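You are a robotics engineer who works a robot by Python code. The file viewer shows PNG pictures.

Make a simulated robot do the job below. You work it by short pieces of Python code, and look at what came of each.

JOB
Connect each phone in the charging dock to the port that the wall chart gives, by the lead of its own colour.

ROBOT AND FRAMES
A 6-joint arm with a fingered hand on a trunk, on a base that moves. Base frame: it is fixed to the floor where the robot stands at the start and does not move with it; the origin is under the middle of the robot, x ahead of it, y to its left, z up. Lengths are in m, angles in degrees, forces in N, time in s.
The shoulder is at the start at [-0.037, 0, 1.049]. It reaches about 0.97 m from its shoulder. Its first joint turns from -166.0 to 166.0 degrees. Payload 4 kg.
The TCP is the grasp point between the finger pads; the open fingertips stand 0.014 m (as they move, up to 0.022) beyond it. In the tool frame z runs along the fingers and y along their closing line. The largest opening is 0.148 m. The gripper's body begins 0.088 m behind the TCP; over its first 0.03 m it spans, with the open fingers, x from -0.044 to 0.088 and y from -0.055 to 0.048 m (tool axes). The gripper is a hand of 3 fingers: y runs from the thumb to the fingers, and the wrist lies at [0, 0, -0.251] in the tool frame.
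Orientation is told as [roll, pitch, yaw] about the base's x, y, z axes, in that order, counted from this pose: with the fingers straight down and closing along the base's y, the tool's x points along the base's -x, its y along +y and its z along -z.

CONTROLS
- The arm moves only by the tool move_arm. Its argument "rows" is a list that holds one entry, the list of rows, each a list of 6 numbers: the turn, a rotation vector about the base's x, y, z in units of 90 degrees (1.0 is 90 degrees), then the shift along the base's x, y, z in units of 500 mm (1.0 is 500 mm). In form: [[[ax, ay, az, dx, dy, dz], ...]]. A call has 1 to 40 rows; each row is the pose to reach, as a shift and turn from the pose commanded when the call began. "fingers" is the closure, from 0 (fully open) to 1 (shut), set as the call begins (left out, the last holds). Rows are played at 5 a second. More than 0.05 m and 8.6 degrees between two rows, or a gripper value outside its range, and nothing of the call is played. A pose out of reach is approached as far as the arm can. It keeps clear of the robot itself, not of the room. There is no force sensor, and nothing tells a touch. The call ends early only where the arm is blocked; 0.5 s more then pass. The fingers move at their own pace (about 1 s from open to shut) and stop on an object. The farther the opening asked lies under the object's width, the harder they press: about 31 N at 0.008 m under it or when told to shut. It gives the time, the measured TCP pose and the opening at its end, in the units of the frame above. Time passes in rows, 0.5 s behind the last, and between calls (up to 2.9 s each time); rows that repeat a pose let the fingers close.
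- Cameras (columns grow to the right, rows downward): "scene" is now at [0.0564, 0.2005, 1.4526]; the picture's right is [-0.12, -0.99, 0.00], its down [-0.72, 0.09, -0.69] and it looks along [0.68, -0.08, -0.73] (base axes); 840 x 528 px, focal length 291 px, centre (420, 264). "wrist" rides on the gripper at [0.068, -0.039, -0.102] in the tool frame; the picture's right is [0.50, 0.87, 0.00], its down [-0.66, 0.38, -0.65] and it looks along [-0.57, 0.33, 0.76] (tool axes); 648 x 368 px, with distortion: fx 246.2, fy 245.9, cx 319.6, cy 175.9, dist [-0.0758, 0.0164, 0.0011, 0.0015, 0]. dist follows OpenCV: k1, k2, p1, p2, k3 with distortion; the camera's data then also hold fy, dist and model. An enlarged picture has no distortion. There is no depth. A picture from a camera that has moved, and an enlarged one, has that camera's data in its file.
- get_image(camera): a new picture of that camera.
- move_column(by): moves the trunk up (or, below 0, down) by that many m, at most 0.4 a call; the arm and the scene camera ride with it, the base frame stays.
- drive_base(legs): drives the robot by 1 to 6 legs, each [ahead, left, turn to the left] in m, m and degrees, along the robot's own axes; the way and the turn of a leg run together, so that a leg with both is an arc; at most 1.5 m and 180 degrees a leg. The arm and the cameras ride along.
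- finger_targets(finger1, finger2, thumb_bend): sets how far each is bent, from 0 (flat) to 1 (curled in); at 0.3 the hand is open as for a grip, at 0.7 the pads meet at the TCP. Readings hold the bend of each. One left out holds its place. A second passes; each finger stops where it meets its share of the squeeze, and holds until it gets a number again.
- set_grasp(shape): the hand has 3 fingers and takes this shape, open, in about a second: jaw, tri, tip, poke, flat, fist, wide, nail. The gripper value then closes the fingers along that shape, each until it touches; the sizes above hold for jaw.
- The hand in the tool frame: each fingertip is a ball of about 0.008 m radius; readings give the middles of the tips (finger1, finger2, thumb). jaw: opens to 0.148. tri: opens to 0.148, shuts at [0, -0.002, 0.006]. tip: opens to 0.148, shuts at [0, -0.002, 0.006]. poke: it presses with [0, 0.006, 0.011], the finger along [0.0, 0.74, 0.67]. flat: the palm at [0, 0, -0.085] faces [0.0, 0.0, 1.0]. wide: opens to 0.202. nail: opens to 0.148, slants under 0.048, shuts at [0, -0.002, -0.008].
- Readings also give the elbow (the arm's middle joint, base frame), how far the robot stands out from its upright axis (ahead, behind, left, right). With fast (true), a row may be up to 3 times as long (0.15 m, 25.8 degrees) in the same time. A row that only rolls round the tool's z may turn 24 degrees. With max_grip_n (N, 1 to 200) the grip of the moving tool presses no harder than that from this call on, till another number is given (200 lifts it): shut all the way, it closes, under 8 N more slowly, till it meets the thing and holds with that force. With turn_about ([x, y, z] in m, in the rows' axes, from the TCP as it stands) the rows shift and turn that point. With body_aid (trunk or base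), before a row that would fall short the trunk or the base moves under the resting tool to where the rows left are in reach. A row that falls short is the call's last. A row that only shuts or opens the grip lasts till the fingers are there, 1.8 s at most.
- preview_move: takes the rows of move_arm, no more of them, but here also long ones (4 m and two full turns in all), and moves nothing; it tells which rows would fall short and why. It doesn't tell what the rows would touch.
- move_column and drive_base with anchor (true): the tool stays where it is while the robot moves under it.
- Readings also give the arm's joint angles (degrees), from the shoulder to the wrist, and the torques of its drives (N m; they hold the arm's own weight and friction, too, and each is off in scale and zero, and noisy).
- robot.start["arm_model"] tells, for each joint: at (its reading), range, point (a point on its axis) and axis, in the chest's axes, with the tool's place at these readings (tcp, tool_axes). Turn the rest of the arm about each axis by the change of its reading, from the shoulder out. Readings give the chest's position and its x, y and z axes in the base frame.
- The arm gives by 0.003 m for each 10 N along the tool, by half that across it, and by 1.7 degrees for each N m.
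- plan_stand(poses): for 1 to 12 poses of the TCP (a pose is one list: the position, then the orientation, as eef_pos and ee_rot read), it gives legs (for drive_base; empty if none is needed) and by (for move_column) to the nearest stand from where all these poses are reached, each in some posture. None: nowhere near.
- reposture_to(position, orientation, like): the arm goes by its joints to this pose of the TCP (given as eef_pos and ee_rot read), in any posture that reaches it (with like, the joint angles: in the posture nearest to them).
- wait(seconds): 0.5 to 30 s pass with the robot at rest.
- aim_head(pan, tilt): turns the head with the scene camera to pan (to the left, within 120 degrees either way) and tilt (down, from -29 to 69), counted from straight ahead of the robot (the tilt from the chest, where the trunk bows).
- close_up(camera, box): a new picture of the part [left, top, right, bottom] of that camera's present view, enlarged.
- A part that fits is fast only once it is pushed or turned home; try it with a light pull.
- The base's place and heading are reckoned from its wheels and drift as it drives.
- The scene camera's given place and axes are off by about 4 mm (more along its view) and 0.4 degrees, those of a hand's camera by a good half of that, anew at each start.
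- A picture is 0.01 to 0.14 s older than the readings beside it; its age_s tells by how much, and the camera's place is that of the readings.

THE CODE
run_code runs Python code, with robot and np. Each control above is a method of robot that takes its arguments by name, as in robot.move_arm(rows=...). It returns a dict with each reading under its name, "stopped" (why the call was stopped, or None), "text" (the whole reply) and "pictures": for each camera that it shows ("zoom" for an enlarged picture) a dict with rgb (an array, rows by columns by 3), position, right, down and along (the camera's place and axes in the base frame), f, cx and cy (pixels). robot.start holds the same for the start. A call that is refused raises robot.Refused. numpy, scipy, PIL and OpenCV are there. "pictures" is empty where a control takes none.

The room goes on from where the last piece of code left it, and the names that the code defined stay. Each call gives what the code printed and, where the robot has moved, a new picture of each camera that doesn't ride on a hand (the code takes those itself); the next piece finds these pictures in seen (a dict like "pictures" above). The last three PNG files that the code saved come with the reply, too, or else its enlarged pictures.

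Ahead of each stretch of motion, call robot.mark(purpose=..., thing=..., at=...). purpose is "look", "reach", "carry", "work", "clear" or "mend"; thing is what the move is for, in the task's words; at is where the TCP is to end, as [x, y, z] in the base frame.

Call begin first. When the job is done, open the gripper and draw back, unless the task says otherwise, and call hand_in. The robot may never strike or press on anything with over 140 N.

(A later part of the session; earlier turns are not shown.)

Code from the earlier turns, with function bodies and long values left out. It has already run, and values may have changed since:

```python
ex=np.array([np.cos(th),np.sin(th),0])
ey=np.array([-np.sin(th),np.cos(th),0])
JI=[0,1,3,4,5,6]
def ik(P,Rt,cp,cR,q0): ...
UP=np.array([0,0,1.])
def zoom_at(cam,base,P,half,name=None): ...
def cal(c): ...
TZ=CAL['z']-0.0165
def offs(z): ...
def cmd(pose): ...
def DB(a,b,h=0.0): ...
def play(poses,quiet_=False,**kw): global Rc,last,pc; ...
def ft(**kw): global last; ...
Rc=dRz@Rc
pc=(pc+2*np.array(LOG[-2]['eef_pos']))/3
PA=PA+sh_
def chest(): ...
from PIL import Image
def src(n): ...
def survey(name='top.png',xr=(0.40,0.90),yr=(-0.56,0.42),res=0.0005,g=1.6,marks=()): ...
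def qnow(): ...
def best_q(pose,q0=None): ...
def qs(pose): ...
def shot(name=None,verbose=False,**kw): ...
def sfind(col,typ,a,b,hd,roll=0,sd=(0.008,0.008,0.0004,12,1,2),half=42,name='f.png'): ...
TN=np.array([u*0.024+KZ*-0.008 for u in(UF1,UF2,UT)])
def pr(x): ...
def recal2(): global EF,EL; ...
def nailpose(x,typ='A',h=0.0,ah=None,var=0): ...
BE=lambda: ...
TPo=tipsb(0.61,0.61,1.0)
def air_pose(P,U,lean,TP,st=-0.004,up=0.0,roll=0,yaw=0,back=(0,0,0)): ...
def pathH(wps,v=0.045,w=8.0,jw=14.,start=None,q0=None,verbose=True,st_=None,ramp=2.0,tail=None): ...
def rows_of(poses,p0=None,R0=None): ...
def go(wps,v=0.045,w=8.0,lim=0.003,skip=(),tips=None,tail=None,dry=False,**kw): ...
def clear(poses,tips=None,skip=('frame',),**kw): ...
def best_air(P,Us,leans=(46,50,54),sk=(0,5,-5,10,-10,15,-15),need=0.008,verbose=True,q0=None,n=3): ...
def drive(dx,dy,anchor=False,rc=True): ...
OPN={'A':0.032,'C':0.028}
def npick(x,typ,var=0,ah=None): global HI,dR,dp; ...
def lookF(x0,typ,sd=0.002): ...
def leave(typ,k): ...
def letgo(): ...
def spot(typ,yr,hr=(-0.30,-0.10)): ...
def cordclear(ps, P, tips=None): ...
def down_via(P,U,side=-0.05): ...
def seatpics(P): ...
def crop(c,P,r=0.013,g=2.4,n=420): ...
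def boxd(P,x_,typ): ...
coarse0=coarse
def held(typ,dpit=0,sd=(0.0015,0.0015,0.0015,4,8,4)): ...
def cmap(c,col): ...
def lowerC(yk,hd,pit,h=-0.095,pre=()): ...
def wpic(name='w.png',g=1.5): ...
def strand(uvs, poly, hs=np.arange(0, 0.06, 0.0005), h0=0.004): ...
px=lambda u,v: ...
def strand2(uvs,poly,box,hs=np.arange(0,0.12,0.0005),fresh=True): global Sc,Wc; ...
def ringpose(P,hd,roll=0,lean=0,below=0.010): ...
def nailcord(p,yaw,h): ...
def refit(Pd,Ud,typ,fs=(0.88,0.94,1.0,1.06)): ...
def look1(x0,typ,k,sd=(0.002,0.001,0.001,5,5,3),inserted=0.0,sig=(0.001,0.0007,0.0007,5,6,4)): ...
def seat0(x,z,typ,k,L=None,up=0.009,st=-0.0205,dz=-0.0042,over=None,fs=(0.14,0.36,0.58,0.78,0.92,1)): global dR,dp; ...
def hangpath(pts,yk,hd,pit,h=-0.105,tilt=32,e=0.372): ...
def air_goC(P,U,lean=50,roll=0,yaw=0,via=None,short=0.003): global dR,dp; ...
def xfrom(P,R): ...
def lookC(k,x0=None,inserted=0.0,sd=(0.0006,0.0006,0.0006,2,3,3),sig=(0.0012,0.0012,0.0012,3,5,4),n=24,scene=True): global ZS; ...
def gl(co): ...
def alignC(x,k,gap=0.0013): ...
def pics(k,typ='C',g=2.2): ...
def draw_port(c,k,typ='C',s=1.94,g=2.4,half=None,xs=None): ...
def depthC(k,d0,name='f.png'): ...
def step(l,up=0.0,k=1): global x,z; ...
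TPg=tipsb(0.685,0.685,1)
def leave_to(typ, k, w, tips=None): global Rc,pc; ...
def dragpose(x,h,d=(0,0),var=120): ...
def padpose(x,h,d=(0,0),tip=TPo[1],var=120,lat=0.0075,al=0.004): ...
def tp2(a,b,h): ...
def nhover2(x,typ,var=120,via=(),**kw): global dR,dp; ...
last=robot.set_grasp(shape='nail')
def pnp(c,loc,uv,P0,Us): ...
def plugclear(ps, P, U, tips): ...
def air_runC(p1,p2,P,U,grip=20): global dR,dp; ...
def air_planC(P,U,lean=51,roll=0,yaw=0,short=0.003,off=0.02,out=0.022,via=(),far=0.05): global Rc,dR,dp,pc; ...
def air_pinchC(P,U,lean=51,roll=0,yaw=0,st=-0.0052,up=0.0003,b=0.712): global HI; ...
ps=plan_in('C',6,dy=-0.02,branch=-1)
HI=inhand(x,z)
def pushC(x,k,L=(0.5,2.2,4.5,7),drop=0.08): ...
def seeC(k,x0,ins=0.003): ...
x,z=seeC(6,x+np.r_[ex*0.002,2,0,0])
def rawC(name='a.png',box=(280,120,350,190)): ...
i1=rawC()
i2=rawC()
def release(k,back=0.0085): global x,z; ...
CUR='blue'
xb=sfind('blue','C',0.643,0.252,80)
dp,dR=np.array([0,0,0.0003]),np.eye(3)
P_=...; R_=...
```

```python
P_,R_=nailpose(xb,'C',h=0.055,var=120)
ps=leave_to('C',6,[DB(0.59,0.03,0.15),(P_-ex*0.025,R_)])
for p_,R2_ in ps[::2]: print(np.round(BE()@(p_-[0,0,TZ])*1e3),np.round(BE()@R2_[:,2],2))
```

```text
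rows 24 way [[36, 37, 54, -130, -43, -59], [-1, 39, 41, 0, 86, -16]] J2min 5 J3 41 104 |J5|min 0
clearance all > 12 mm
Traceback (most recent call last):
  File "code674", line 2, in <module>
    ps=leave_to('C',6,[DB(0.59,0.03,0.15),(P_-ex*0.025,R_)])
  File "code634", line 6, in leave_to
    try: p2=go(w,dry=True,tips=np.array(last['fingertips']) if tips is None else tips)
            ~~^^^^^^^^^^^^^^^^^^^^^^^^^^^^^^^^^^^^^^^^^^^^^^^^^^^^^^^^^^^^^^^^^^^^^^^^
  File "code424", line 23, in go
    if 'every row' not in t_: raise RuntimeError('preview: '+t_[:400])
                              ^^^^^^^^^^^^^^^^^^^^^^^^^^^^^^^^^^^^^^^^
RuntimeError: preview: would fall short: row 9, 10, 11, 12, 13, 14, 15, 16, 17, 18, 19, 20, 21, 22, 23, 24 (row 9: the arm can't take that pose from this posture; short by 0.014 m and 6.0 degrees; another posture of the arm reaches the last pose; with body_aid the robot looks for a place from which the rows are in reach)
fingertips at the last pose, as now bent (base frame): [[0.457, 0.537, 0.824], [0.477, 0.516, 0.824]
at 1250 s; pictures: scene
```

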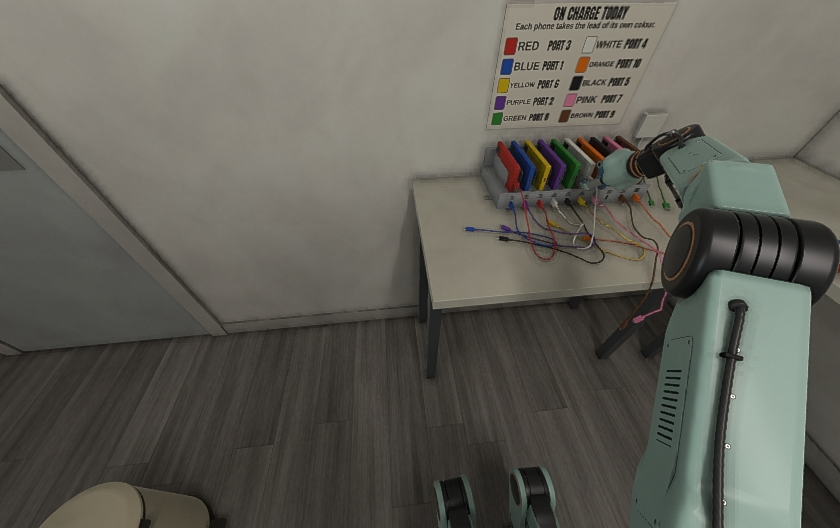

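```python
def go2(pre,wps,tips=None,v=0.045,w=8.0,tail=None,lim=0.003,jw=14.,show=False):
    s=pre[-1];q=ik(s[0],s[1],*chest(),np.array(last['joint angles']))[0][JI];q0=q.copy();L=[]
    for x_ in wps:
        if len(x_)==2: q=best_q(x_,q);L.append((x_[0],x_[1],q))
        else:
            L.append(x_)
            if np.ndim(x_[0]): q=np.array(x_[2])
    p2=pathH(L,v=v,w=w,jw=jw,tail=tail,start=s,q0=q0,ramp=1.0);res=clear(p2,np.array(last['fingertips']) if tips is None else tips)
    bad={k:v_ for k,v_ in res.items() if v_[0]<lim}
    if bad: raise RuntimeError('clearance '+str(bad))
    out=pre+p2;t=robot.preview_move(rows=[rows_of(out[:40])])['text']
    if show:
        for (p_,R_),q in list(zip(p2,pathH.q))[::2]: print(np.round(BE()@(p_-[0,0,TZ])*1e3),np.round(BE()@R_[:,2],2),np.round(q))
    if 'every row' not in t: raise RuntimeError('preview: '+t[:300])
    return out
def leave_to(typ,k,w,**kw): return go2(leave(typ,k),w,**kw)
ps=leave_to('C',6,[DB(0.59,0.03,0.15),(P_-ex*0.025,R_)],show=True)
```

```text
rows 23 way [[36, 37, 54, -130, -43, -59], [-1, 39, 41, 0, 86, -16]] J2min 5 J3 41 104 |J5|min 0
clearance {'C6': (3.0, 'F2tip', 0), 'C6r': (4.3, 'F2tip', 0)}
[683. -92. 122.] [ 0.77 -0.01 -0.64] [  35.   34.   59. -128.  -40.  -59.]
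[654. -69. 136.] [ 0.8  -0.08 -0.59] [  34.   24.   76. -117.  -30.  -55.]
[627. -42. 147.] [ 0.82 -0.18 -0.55] [  31.   16.   90. -106.  -19.  -51.]
[603. -12. 155.] [ 0.8  -0.29 -0.52] [ 26.   9.  99. -94.  -7. -48.]
[588.  17. 158.] [ 0.76 -0.39 -0.53] [ 19.   5. 103. -82.   5. -43.]
[581.  47. 156.] [ 0.68 -0.46 -0.56] [ 13.   5. 103. -69.  17. -39.]
[578.  79. 148.] [ 0.59 -0.5  -0.64] [  7.   6.  99. -57.  30. -35.]
[578. 114. 137.] [ 0.47 -0.49 -0.73] [  2.   9.  92. -45.  42. -31.]
[583. 150. 121.] [ 0.35 -0.43 -0.83] [ -1.  14.  82. -33.  53. -27.]
[591. 187. 102.] [ 0.21 -0.32 -0.92] [ -2.  21.  70. -22.  65. -23.]
[605. 227.  78.] [ 0.08 -0.16 -0.98] [ -1.  30.  55. -10.  77. -19.]
[619. 259.  55.] [ 0.  0. -1.] [ -1.  39.  41.  -0.  86. -16.]
at 1250 s; pictures: scene
```

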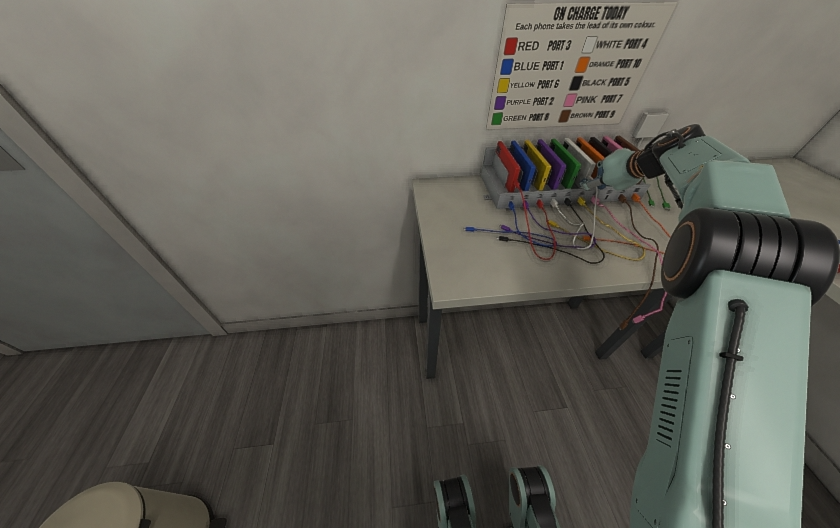

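```python
def nhover2(x,typ,var=120,via=(),hup=0.036,**kw):
    global dp,dR
    dp,dR=np.array([0,0,0.0003]),np.eye(3);tg=cmd(nailpose(x,typ,h=0.019,var=var));up_=cmd(nailpose(x,typ,h=hup,var=var))
    ps=go(list(via)+[up_,tg],tips=TN,dry=True,v=0.02)
    play(ps,fingers=1-OPN[typ]/0.148,**kw)
    x,z=lookF(x,typ);pr(x);dp,dR=offs(z);return x,z
robot.mark(purpose='reach',thing='blue lead, phone plug',at=nailpose(xb,'C',h=0.0,var=120)[0].tolist())
play(ps);last=robot.set_grasp(shape='nail')
x,z=nhover2(xb,'C');print(dp*1e3,last['opening'])
```

```text
t 1256.0 tips [[14.0, 8.8, 5.1], [-14.7, 8.7, 5.9], [0.5, 27.6, -38.4]] q [-1, 39, 42, 0, 85, -16] tq [1.08, -25.51, -8.05, 0.24, 0.04, 0.05] err [-2.3  0.3 -1.6]
rows 5 way [[-1, 39, 41, 0, 86, -16], [-1, 50, 24, 0, 93, -16], [-1, 48, 29, 0, 89, -16]] J2min 39 J3 24 41 |J5|min 86
clearance all > 12 mm
t 1258.8 tips [[28.4, 15.8, -5.1], [-29.1, 17.0, -5.5], [-0.1, -47.2, 6.3]] q [-1, 48, 31, 0, 88, -16] tq [0.8, -27.72, -7.39, 0.12, -0.04, 0.15] err [1.  0.8 0.1]
no ports in view
fitJ C [642.34 249.22   3.58] [75.5 -1.1  0.2] inl ['116/180'] sd [0.07 0.04 0.1 ] [0.3 0.3 0.3]
  plug frame: L [ -5.3 -27.5  20. ] R [43.1  3.5 20.2] heights L,R [23.5 22.9] hand [-136.4    0.1    0.2]
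  tips (along,left,up) F1,F2,T [[43.1, 3.5, 20.2], [-5.3, -27.6, 19.9], [-13.9, 42.3, 7.9]] heights [22.9 23.5 11.7] handB [-163.     0.1    0.2]
plug [642.3 249.2   3.6  75.5  -1.1   0.2] bend [0.59, 0.59, 0.48]
[ 1.668  -0.6454  1.3384] 0.0661
at 1259 s; pictures: scene, w.png, f.png
```

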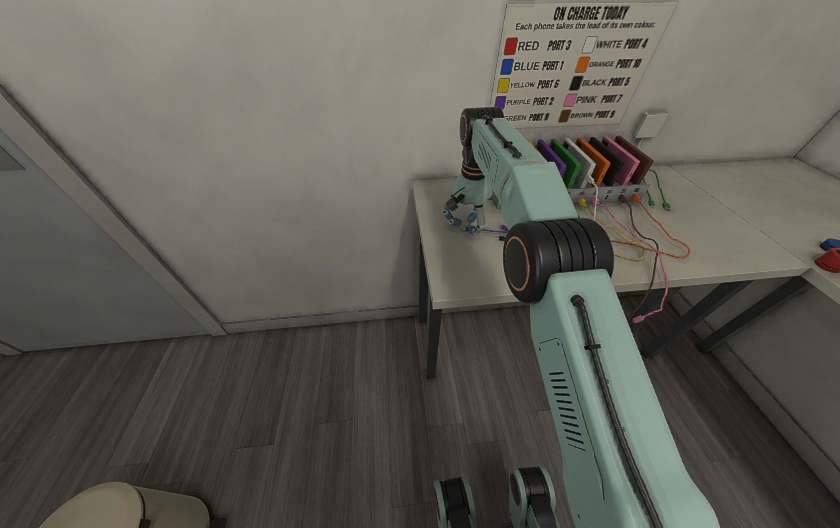

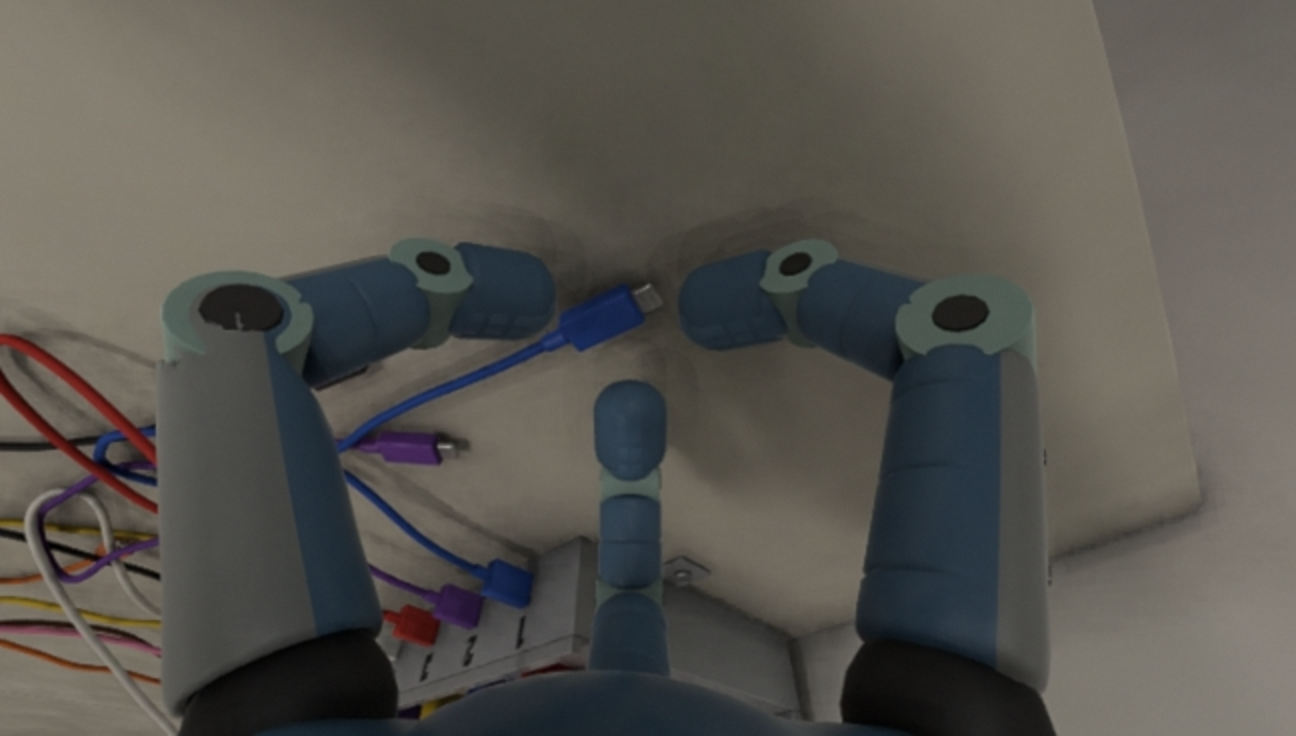

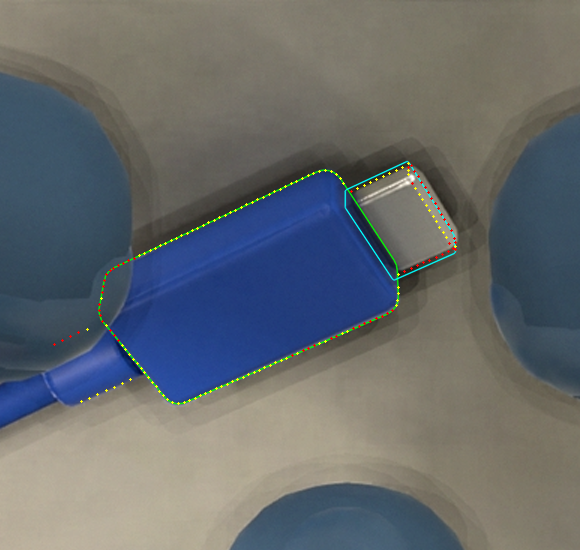

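```python
x,z=npick(x,'C',var=120);pit=float(np.clip(x[4],-12,-4));yk=0.125
ps=hangpath([(0.56,0.25,100,0.024,3),(0.47,0.21,130,0.028,6),(0.40,0.16,152,0.034,6)],yk,160,pit,h=-0.11)
for i,(p_,R_) in enumerate(ps): 
    c=p_+R_@HI[0];print(i,np.round(BE()@(c-[0,0,TZ])*1e3),round(np.linalg.norm(c-PA[0])*1e3),np.round(pathH.q[i]))
```

```text
t 1260.5 tips [[16.8, 9.9, -8.5], [-18.0, 10.1, -7.6], [-0.6, -19.6, -8.1]] q [0, 48, 33, 0, 85, -15] tq [0.53, -27.5, -7.73, 0.08, 0.01, 0.17] err [-0.7 -0.8  0.3]
t 1261.8 tips [[11.8, 7.3, -9.0], [-12.7, 8.5, -8.4], [-0.1, -15.6, -7.6]] q [0, 48, 33, 0, 85, -15] tq [0.97, -27.66, -7.78, 0.08, 0.08, 0.12] err [-0.8 -0.6  0.5]
t 1262.7 tips [[11.8, 7.3, -9.0], [-12.7, 8.5, -8.4], [-0.1, -15.6, -7.6]] q [0, 48, 29, 0, 89, -15] tq [0.92, -27.81, -7.51, 0.09, 0.07, 0.09] err [-1.7  0.4 -1.7]
no ports in view
fitJ C [644.01 245.95  20.63] [73.1 -4.3 -1. ] inl ['60/61'] sd [0.37 0.18 0.47] [0.7 1.2 1.4]
  plug frame: L [  4.1 -12.2   7.8] R [24.   2.  10.1] heights L,R [28.3 28.9] hand [-137.7    0.    -0.1]
  tips (along,left,up) F1,F2,T [[24.0, 2.2, 10.1], [4.1, -12.1, 8.0], [1.8, 15.0, 7.0]] heights [28.9 28.3 27.5] handB [-164.2    0.    -0.1]
plug [644.  246.   20.6  73.1  -4.3  -1. ] bend [0.72, 0.71, 0.6]
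rows 22 way [[0, 49, 27, 0, 90, -15], [1, 27, 68, 3, 72, -44], [7, 15, 89, 6, 67, -81], [14, 6, 102, 4, 64, -110], [15, 10, 143, 3, -18, -118]] J2min -2 J3 27 143 |J5|min 1
clearance all > 12 mm
0 [640. 246.  22.] 157 [ -0.  47.  31.   0.  89. -17.]
1 [624. 249.  23.] 169 [ -0.  42.  41.   1.  84. -22.]
2 [602. 251.  24.] 184 [ -0.  36.  52.   2.  79. -29.]
3 [580. 251.  25.] 199 [  0.  31.  62.   3.  75. -36.]
4 [560. 249.  26.] 213 [  1.  27.  68.   3.  72. -44.]
5 [540. 244.  26.] 226 [  1.  24.  74.   4.  71. -52.]
6 [520. 236.  27.] 239 [  3.  21.  79.   5.  69. -60.]
7 [499. 225.  28.] 253 [  4.  19.  83.   5.  69. -69.]
8 [478. 214.  29.] 267 [  6.  16.  88.   6.  68. -78.]
9 [459. 202.  31.] 281 [  7.  13.  92.   6.  67. -86.]
10 [442. 192.  32.] 294 [  9.  11.  95.   5.  66. -95.]
11 [424. 179.  34.] 309 [  11.    9.   98.    5.   66. -103.]
12 [400. 159.  36.] 329 [  14.    6.  102.    4.   64. -110.]
13 [379. 136.  36.] 348 [  17.    4.  106.    4.   62. -112.]
14 [359. 113.  37.] 367 [  20.   -0.  112.    4.   56. -114.]
15 [358. 113.  20.] 368 [  20.   -2.  119.    4.   45. -115.]
16 [357. 114. -11.] 369 [  19.   -1.  124.    3.   36. -116.]
17 [357. 115. -40.] 373 [  19.   -0.  130.    3.   23. -117.]
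18 [361. 117. -65.] 374 [  17.    2.  136.    3.    9. -118.]
19 [366. 121. -88.] 375 [  16.    5.  140.    3.   -4. -118.]
20 [ 371.  123. -103.] 375 [  15.    9.  143.    3.  -15. -118.]
21 [ 372.  124. -108.] 375 [  15.   10.  143.    3.  -18. -118.]
at 1263 s; pictures: scene, w.png, f.png
```

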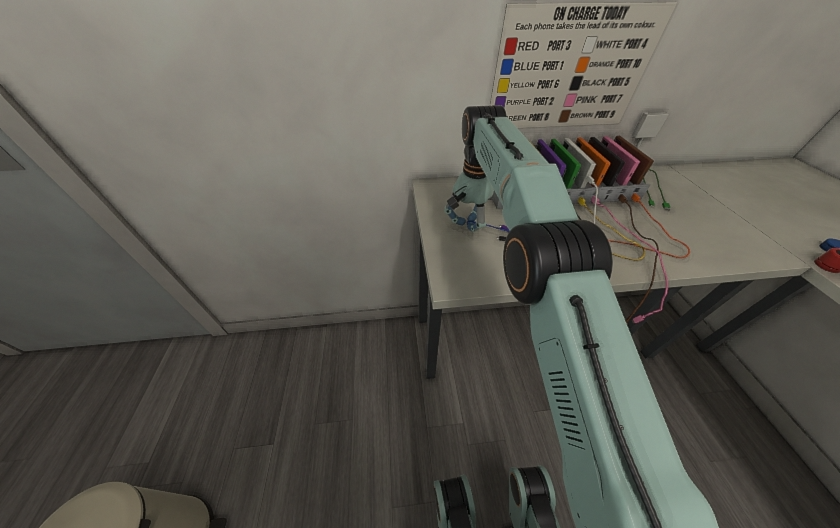

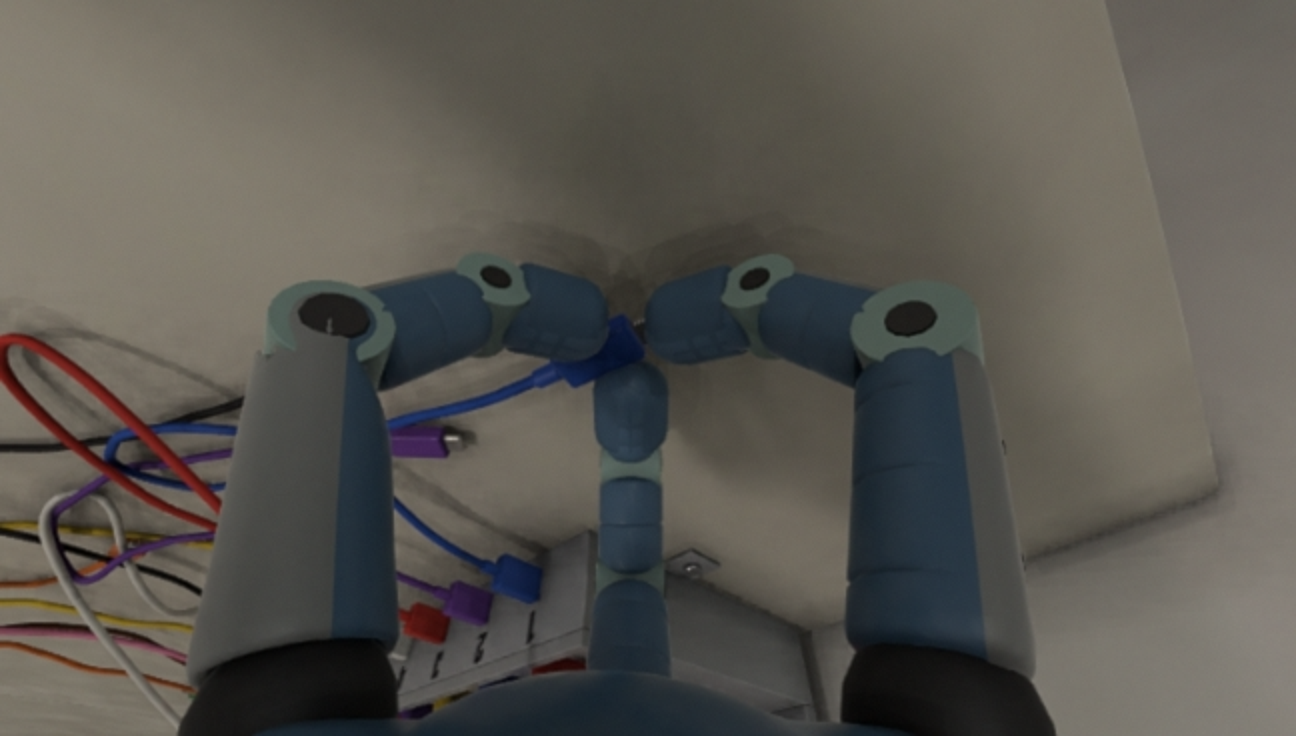

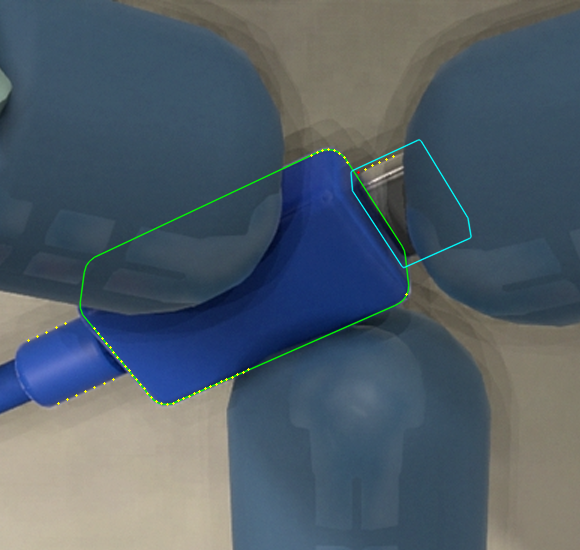

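```python
robot.mark(purpose='carry',thing='blue lead, phone plug (hang it over the edge to grip it by its faces)',at=ps[-1][0].tolist())
play(ps[:13])
W,pv=shot(verbose=False);Image.fromarray(W['rgb']).resize((1296,736),Image.BICUBIC).save('w.png')
im=survey('top.png',xr=(0.36,0.76),yr=(-0.2,0.32),res=0.0004)
```

```text
t 1265.8 tips [[11.8, 7.3, -9.0], [-12.7, 8.5, -8.4], [-0.1, -15.6, -7.6]] q [13, 6, 103, 4, 64, -110] tq [1.36, -16.13, -7.32, 0.05, 0.2, 0.18] err [-2.  -0.2 -1. ]
no ports in view
at 1266 s; pictures: scene, w.png, top.png
```

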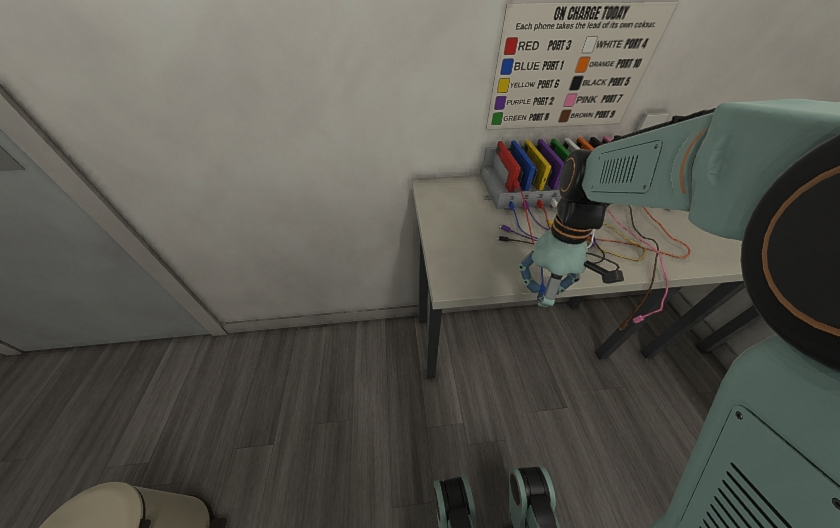

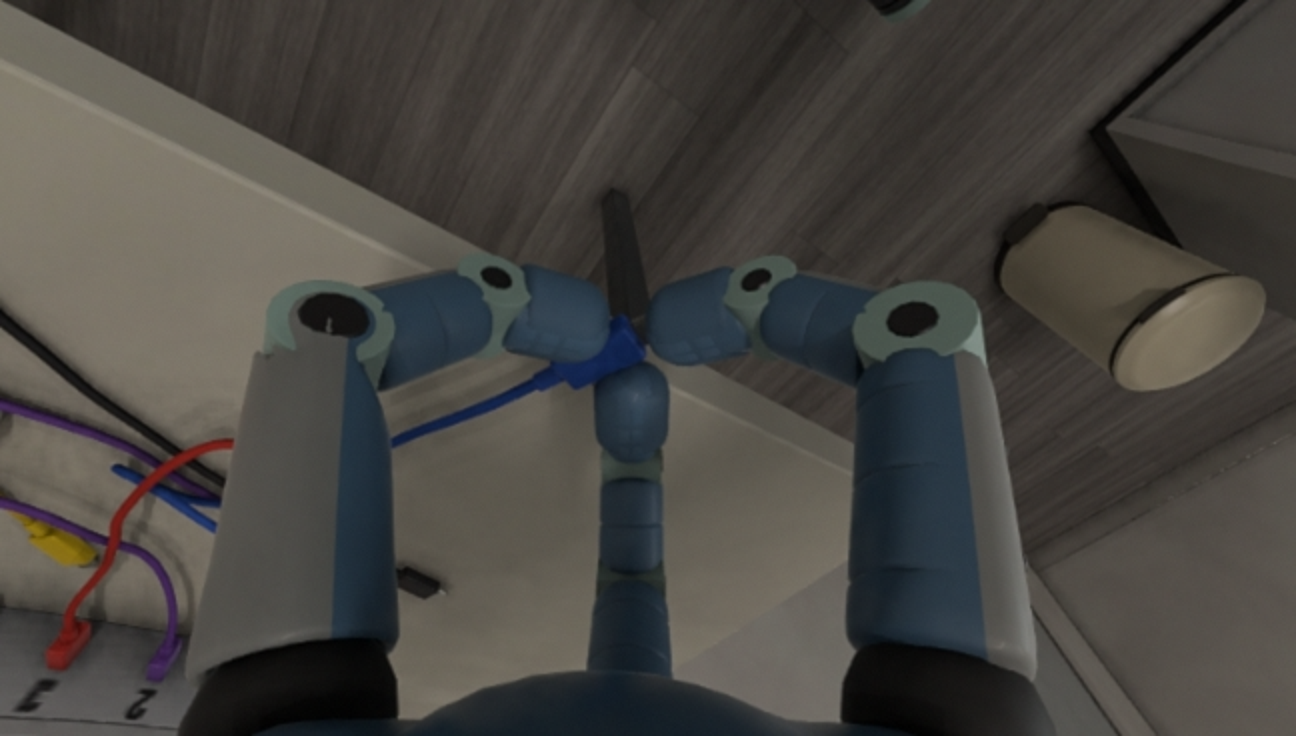

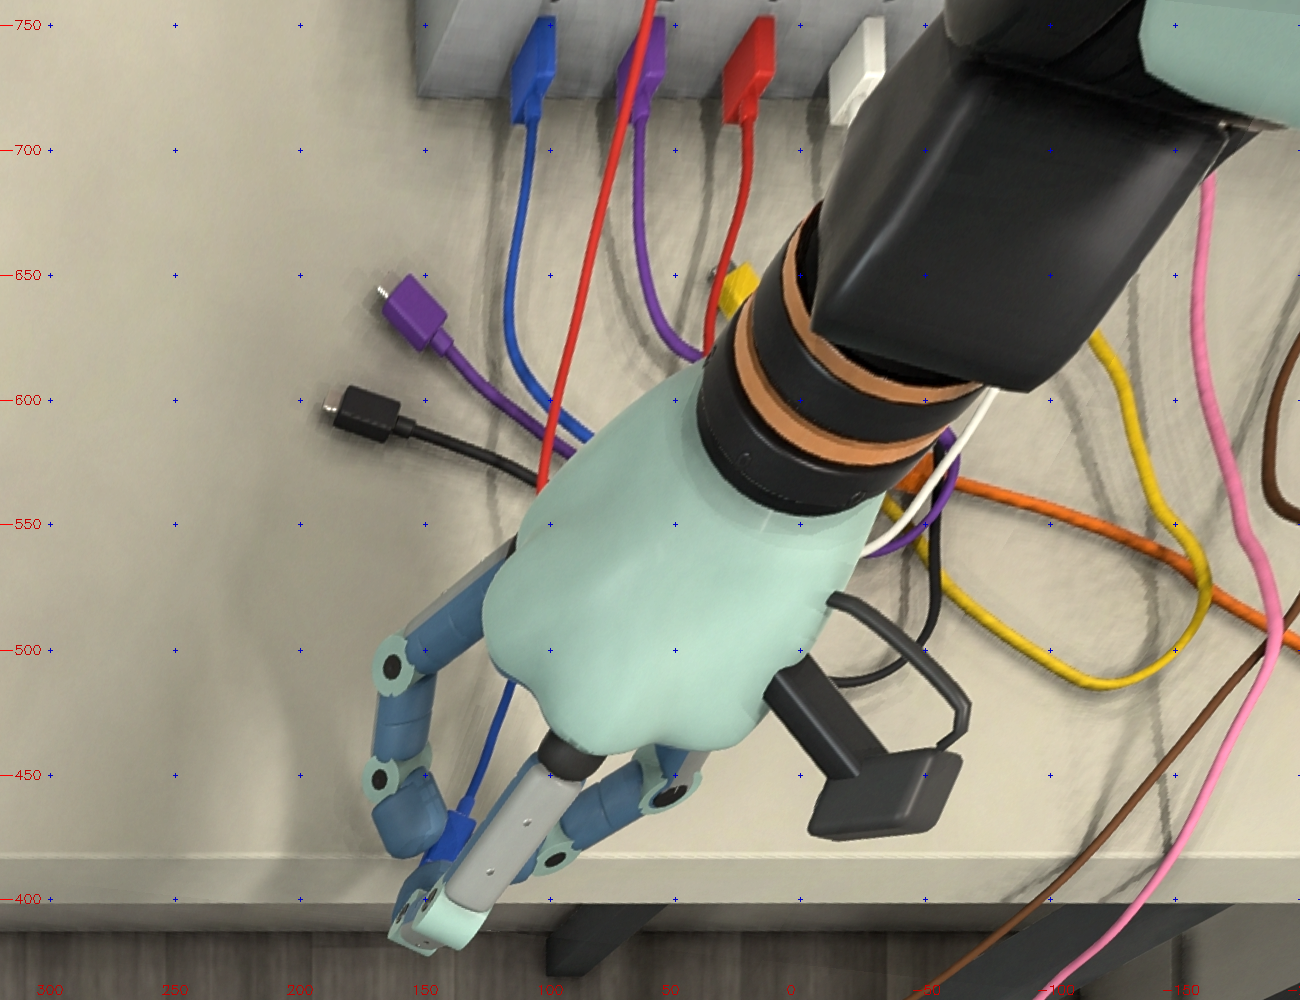

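```python
drive(0.0,0.08,anchor=True);dp,dR=np.array([0,0,0.0005]),np.eye(3)
ps=hangpath([],yk,160,pit,h=-0.11)
for i,(p_,R_) in enumerate(ps): 
    c=p_+R_@HI[0];print(i,np.round(BE()@(c-[0,0,TZ])*1e3),round(np.linalg.norm(c-PA[0])*1e3),np.round(pathH.q[i]))
n_=[i for i,(p_,R_) in enumerate(ps) if (p_+R_@HI[0])[2]-TZ<-0.045][0]
play(ps[:n_+1])
W,pv=shot(verbose=False);Image.fromarray(W['rgb']).resize((1296,736),Image.BICUBIC).save('w.png')
def sview(a,b,h,half,name='a.png'):
    Sc=cal(robot.get_image(camera='scene')['pictures']['scene']);z_=zoom_at('scene',Sc,DB(a,b,h),half);Image.fromarray(np.clip(z_['rgb']*1.5,0,255).astype(np.uint8)).resize((1260,792),Image.BICUBIC).save(name);return cal(z_)
sview(0.58,0.08,0.02,70)
```

```text
t 1268.3 None base [-0.1731, 0.2823, 26.8] q [23, 10, 98, 5, 66, -120]
base at -0.029 0.33
rows 11 way [[23, 10, 97, 5, 66, -120], [29, 13, 138, -29, -18, -98]] J2min -4 J3 97 138 |J5|min 0
clearance all > 12 mm
0 [396. 156.  37.] 333 [  24.    9.   99.    5.   65. -119.]
1 [383. 141.  38.] 345 [  25.    6.  104.    2.   59. -118.]
2 [367. 123.  39.] 360 [  26.    2.  110.   -1.   52. -116.]
3 [358. 114.  40.] 368 [  26.   -2.  116.   -4.   44. -114.]
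4 [357. 115.  30.] 369 [  25.   -4.  122.   -8.   34. -111.]
5 [356. 116.   1.] 370 [  25.   -2.  127.  -12.   24. -109.]
6 [356. 116. -27.] 372 [  25.    0.  131.  -16.   15. -106.]
7 [358. 118. -55.] 375 [  26.    3.  135.  -20.    4. -103.]
8 [364. 121. -83.] 375 [  27.    8.  137.  -25.   -7. -100.]
9 [ 370.  124. -103.] 375 [ 28.  12. 138. -28. -15. -98.]
10 [ 372.  125. -110.] 376 [ 29.  13. 138. -29. -18. -98.]
t 1270.4 tips [[11.5, 5.9, -8.8], [-13.7, 6.5, -7.6], [0.1, -13.6, -8.7]] q [26, 3, 135, -18, 4, -105] tq [2.41, -12.21, -5.55, 0.07, -0.23, 0.1] err [ 1.4 -0.1  0.2]
no ports in view
at 1271 s; pictures: scene, w.png, a.png
```

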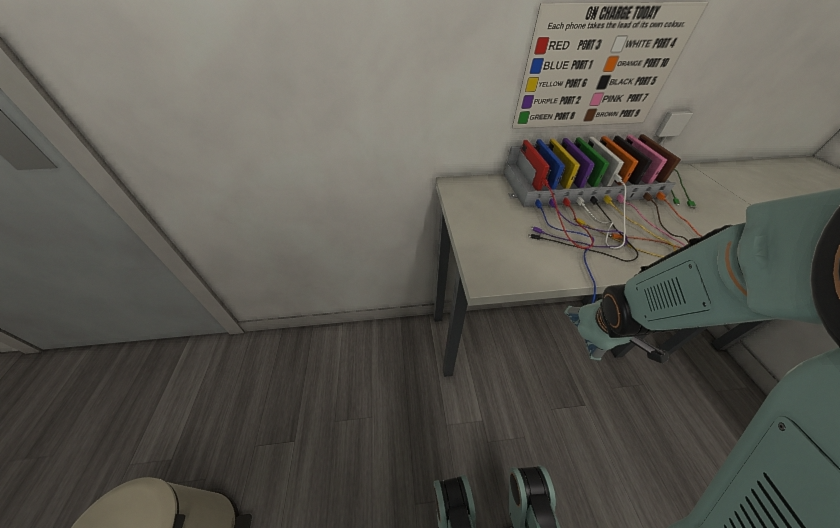

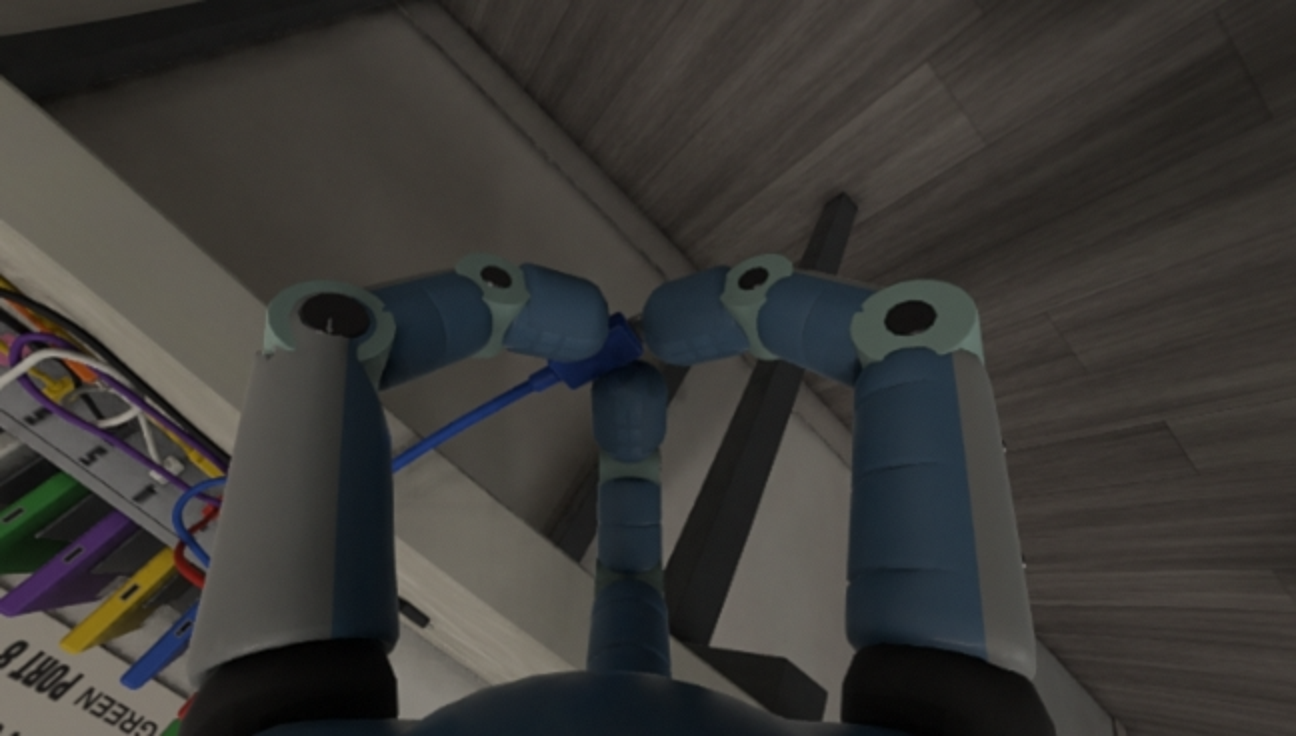

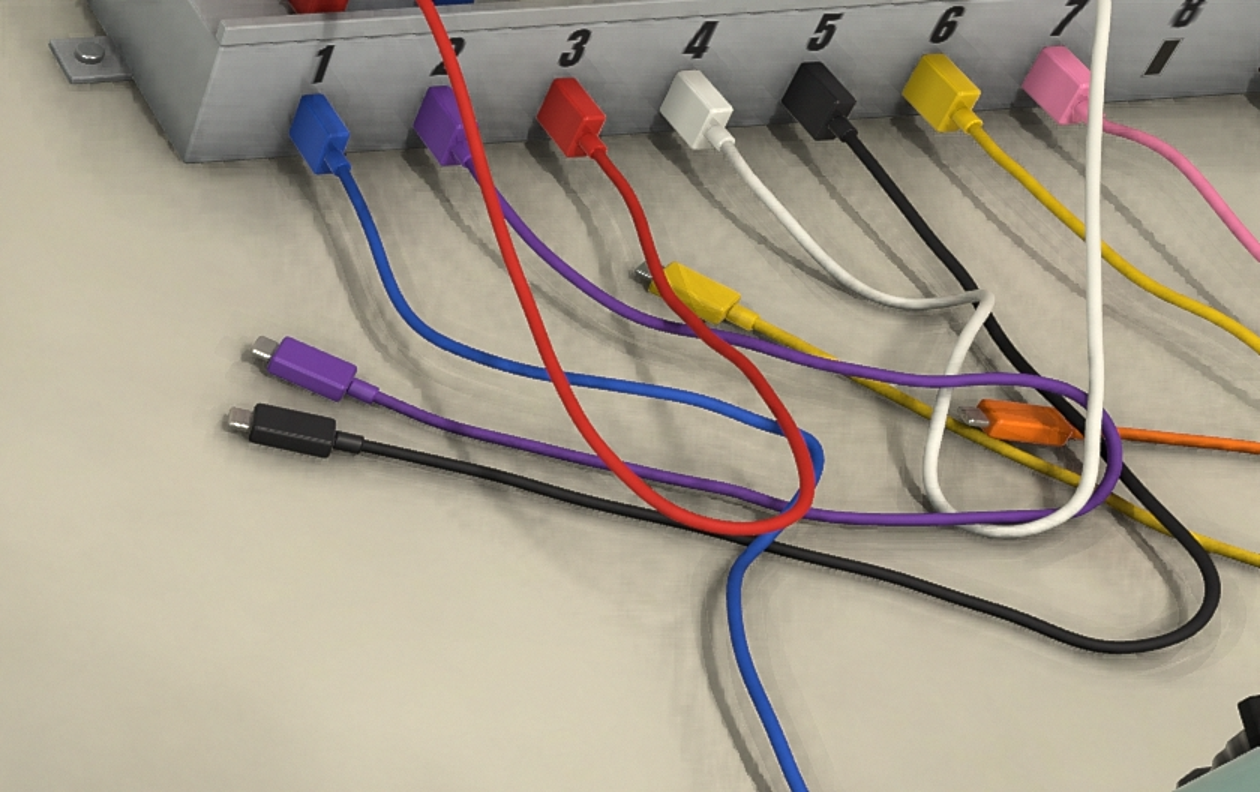

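```python
play(ps[n_+1:]+[(ps[-1][0]-UP*0.008,ps[-1][1])]);letgo()
recal2();sview(0.52,0.09,0.0,110)
Pd,Ud=spot('C',(yk-.06,yk+.06),hr=(-0.17,-0.07));Pd,Ud=refit(Pd,Ud,'C')
```

```text
t 1271.9 tips [[10.1, 6.5, -10.3], [-13.7, 6.5, -7.6], [0.1, -13.6, -8.7]] q [29, 15, 138, -28, -19, -99] tq [1.75, -15.42, -3.1, 0.21, -0.38, 0.08] err [ 0.3 -0.6 -1.4]
t 1273.4 tips [[26.9, 15.7, -7.1], [-27.3, 16.4, -6.7], [0.8, -32.3, -6.7]] q [29, 15, 138, -28, -19, -99] tq [2.41, -14.65, -3.42, 0.21, -0.33, 0.07] err [ 0.1 -0.3 -1.4]
n 9 d ex mm 1.23 d ey mm 0.82 yaw deg 0.07 sd [0.1918 0.2384]
recal n 9 YD 26.65 D0 0.7269 L0 0.1153
no ports in view
blob 276 160 12.3237 [ 402.  114. -132.]
93 174 250 [ 381.6  111.6 -122.7] nose [-0.29 -0.03 -0.96] up [-0.59  0.79  0.15]
82 161 249 [ 379.9  111.4 -122. ] nose [-0.28 -0.03 -0.96] up [-0.02  1.   -0.03]
39 154 279 [ 381.3  111.7 -122.5] nose [-0.43 -0.06 -0.9 ] up [-0.35 -0.91  0.23]
-45 92 235 [ 396.5  113.3 -129.2] nose [ 0.  0. -1.] up [-0.43  0.9   0.  ]
no ports in view
[106, 52, 52, 51]
fitJ C [ 382.09  115.18 -122.02] [-29.   -0.4  96.5] inl ['129/145'] sd [0.06 0.3  0.06] [1.3 0.2 1. ]
  plug frame: L [-9.7 36.5  9.3] R [ 26.3  31.6 -30.9] heights L,R [-86.8 -87.3] hand [135.3 -66.7   0.1]
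air [ 378.2  111.2 -120.7] nose [-0.28 -0.03 -0.96] up [-0.21  0.98  0.03] tips [[26.3, 30.9, 31.6], [-9.7, -9.3, 36.5], [-4.8, 19.2, -11.8]] hand [137.5 -71.3   4.6]
at 1274 s; pictures: scene, a.png, w.png, f.png
```

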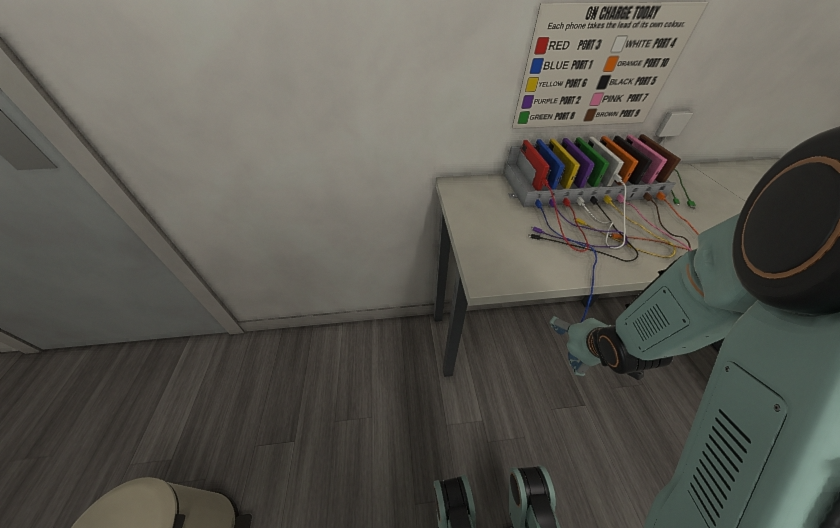

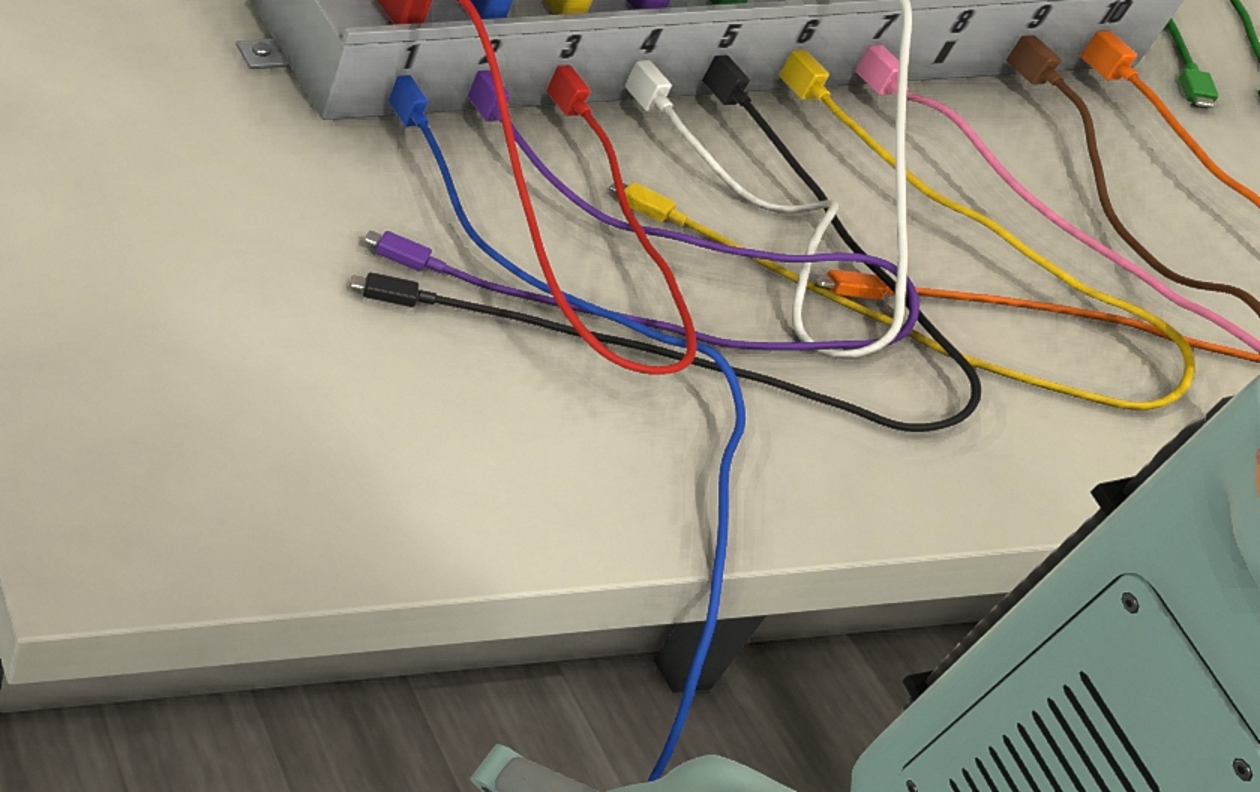

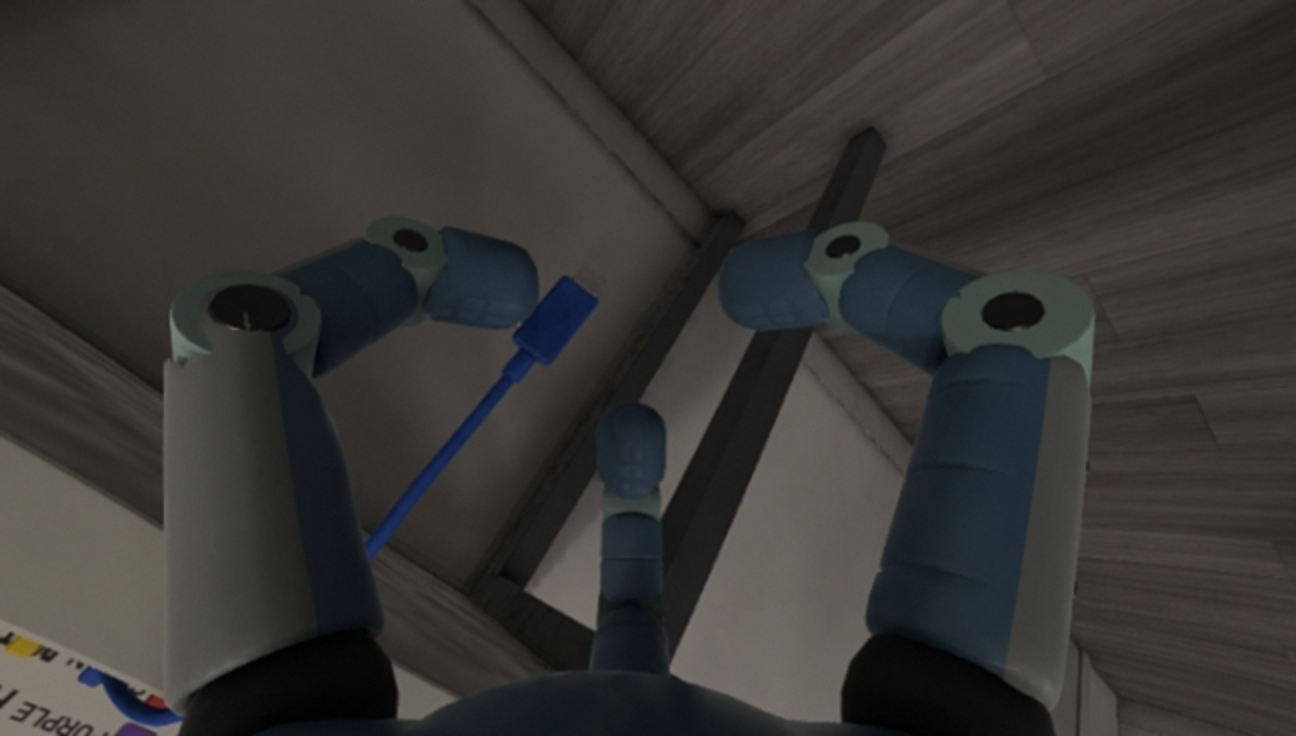

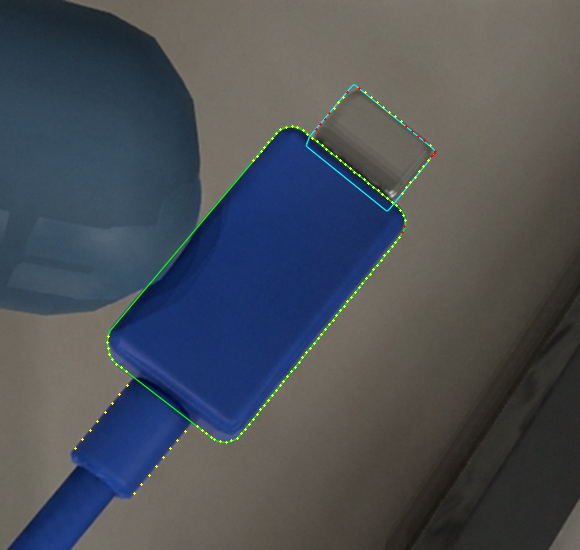

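```python
o_=best_air(Pd,[Ud,Ud@np.diag([1,-1,-1])]);print(np.round(qnow()))
z_=sview(0.378,0.111,-0.12,25,'b.png')
```

```text
side 0 lean 46 roll -10 yaw -5 clear 7.3 body [[7, 21, 125, 99, -39, -49], [7, 21, 125, -81, 39, 131]]
  side 1 lean 54 roll 5 yaw 15 clear -24.7 body [[40, 41, 83, 32, 80, -154], [40, 41, 83, -148, -80, 26]]
[ 29.  15. 138. -28. -19. -99.]
at 1274 s; pictures: b.png
```

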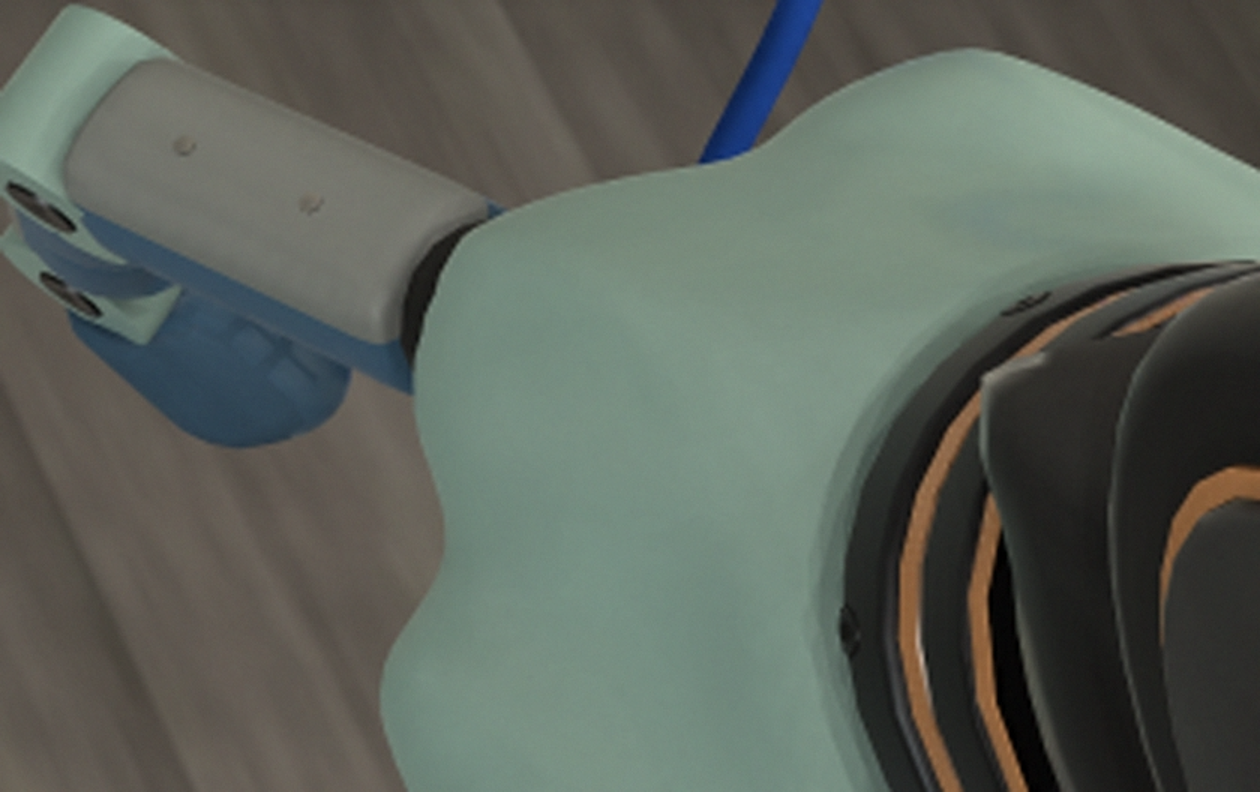

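```python
for le in (48,51):
    for ro,yw in ((-10,-5),(-10,-10),(-15,-5),(-15,0),(-12,-8),(-5,-10)):
        ps_=air_pose(Pd,Ud,le,TPg,roll=ro,yaw=yw);r=clear([ps_],TPo,sub=1,verbose=False,lim=0.04);c=min([(v[0],v[1]) for v in r.values()]+[(0.04,'')]);print(le,ro,yw,round(c[0]*1e3,1),c[1],qs(ps_))
```

```text
48 -10 -5 5.5 body [[8, 21, 124, 102, -37, -53], [8, 21, 124, -78, 37, 127]]
48 -10 -10 3.2 cam [[9, 19, 127, 94, -34, -42], [9, 19, 127, -86, 34, 138]]
48 -15 -5 9.6 cam [[9, 19, 126, 97, -34, -52], [9, 19, 126, -83, 34, 128]]
48 -15 0 4.3 body [[8, 20, 123, 105, -37, -63], [8, 20, 123, -75, 37, 117]]
48 -12 -8 5.8 cam [[9, 19, 127, 95, -34, -46], [9, 19, 127, -85, 34, 134]]
48 -5 -10 2.0 cam [[8, 21, 124, 101, -37, -44], [7, 21, 124, -79, 37, 136]]
51 -10 -5 0.3 cam [[9, 20, 123, 108, -35, -60], [9, 20, 123, -72, 35, 120]]
51 -10 -10 -3.2 cam [[10, 19, 126, 100, -32, -49], [10, 19, 126, -80, 32, 131]]
51 -15 -5 3.1 cam [[10, 19, 125, 103, -31, -60], [10, 19, 125, -76, 32, 120]]
51 -15 0 0.8 body [[9, 20, 122, 111, -35, -70], [9, 20, 122, -68, 35, 110]]
51 -12 -8 -0.6 cam [[10, 19, 126, 101, -32, -53], [10, 19, 126, -79, 32, 127]]
51 -5 -10 -4.2 cam [[9, 20, 123, 106, -35, -50], [9, 20, 123, -74, 35, 130]]
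at 1274 s; pictures: none, as the robot has not moved
```

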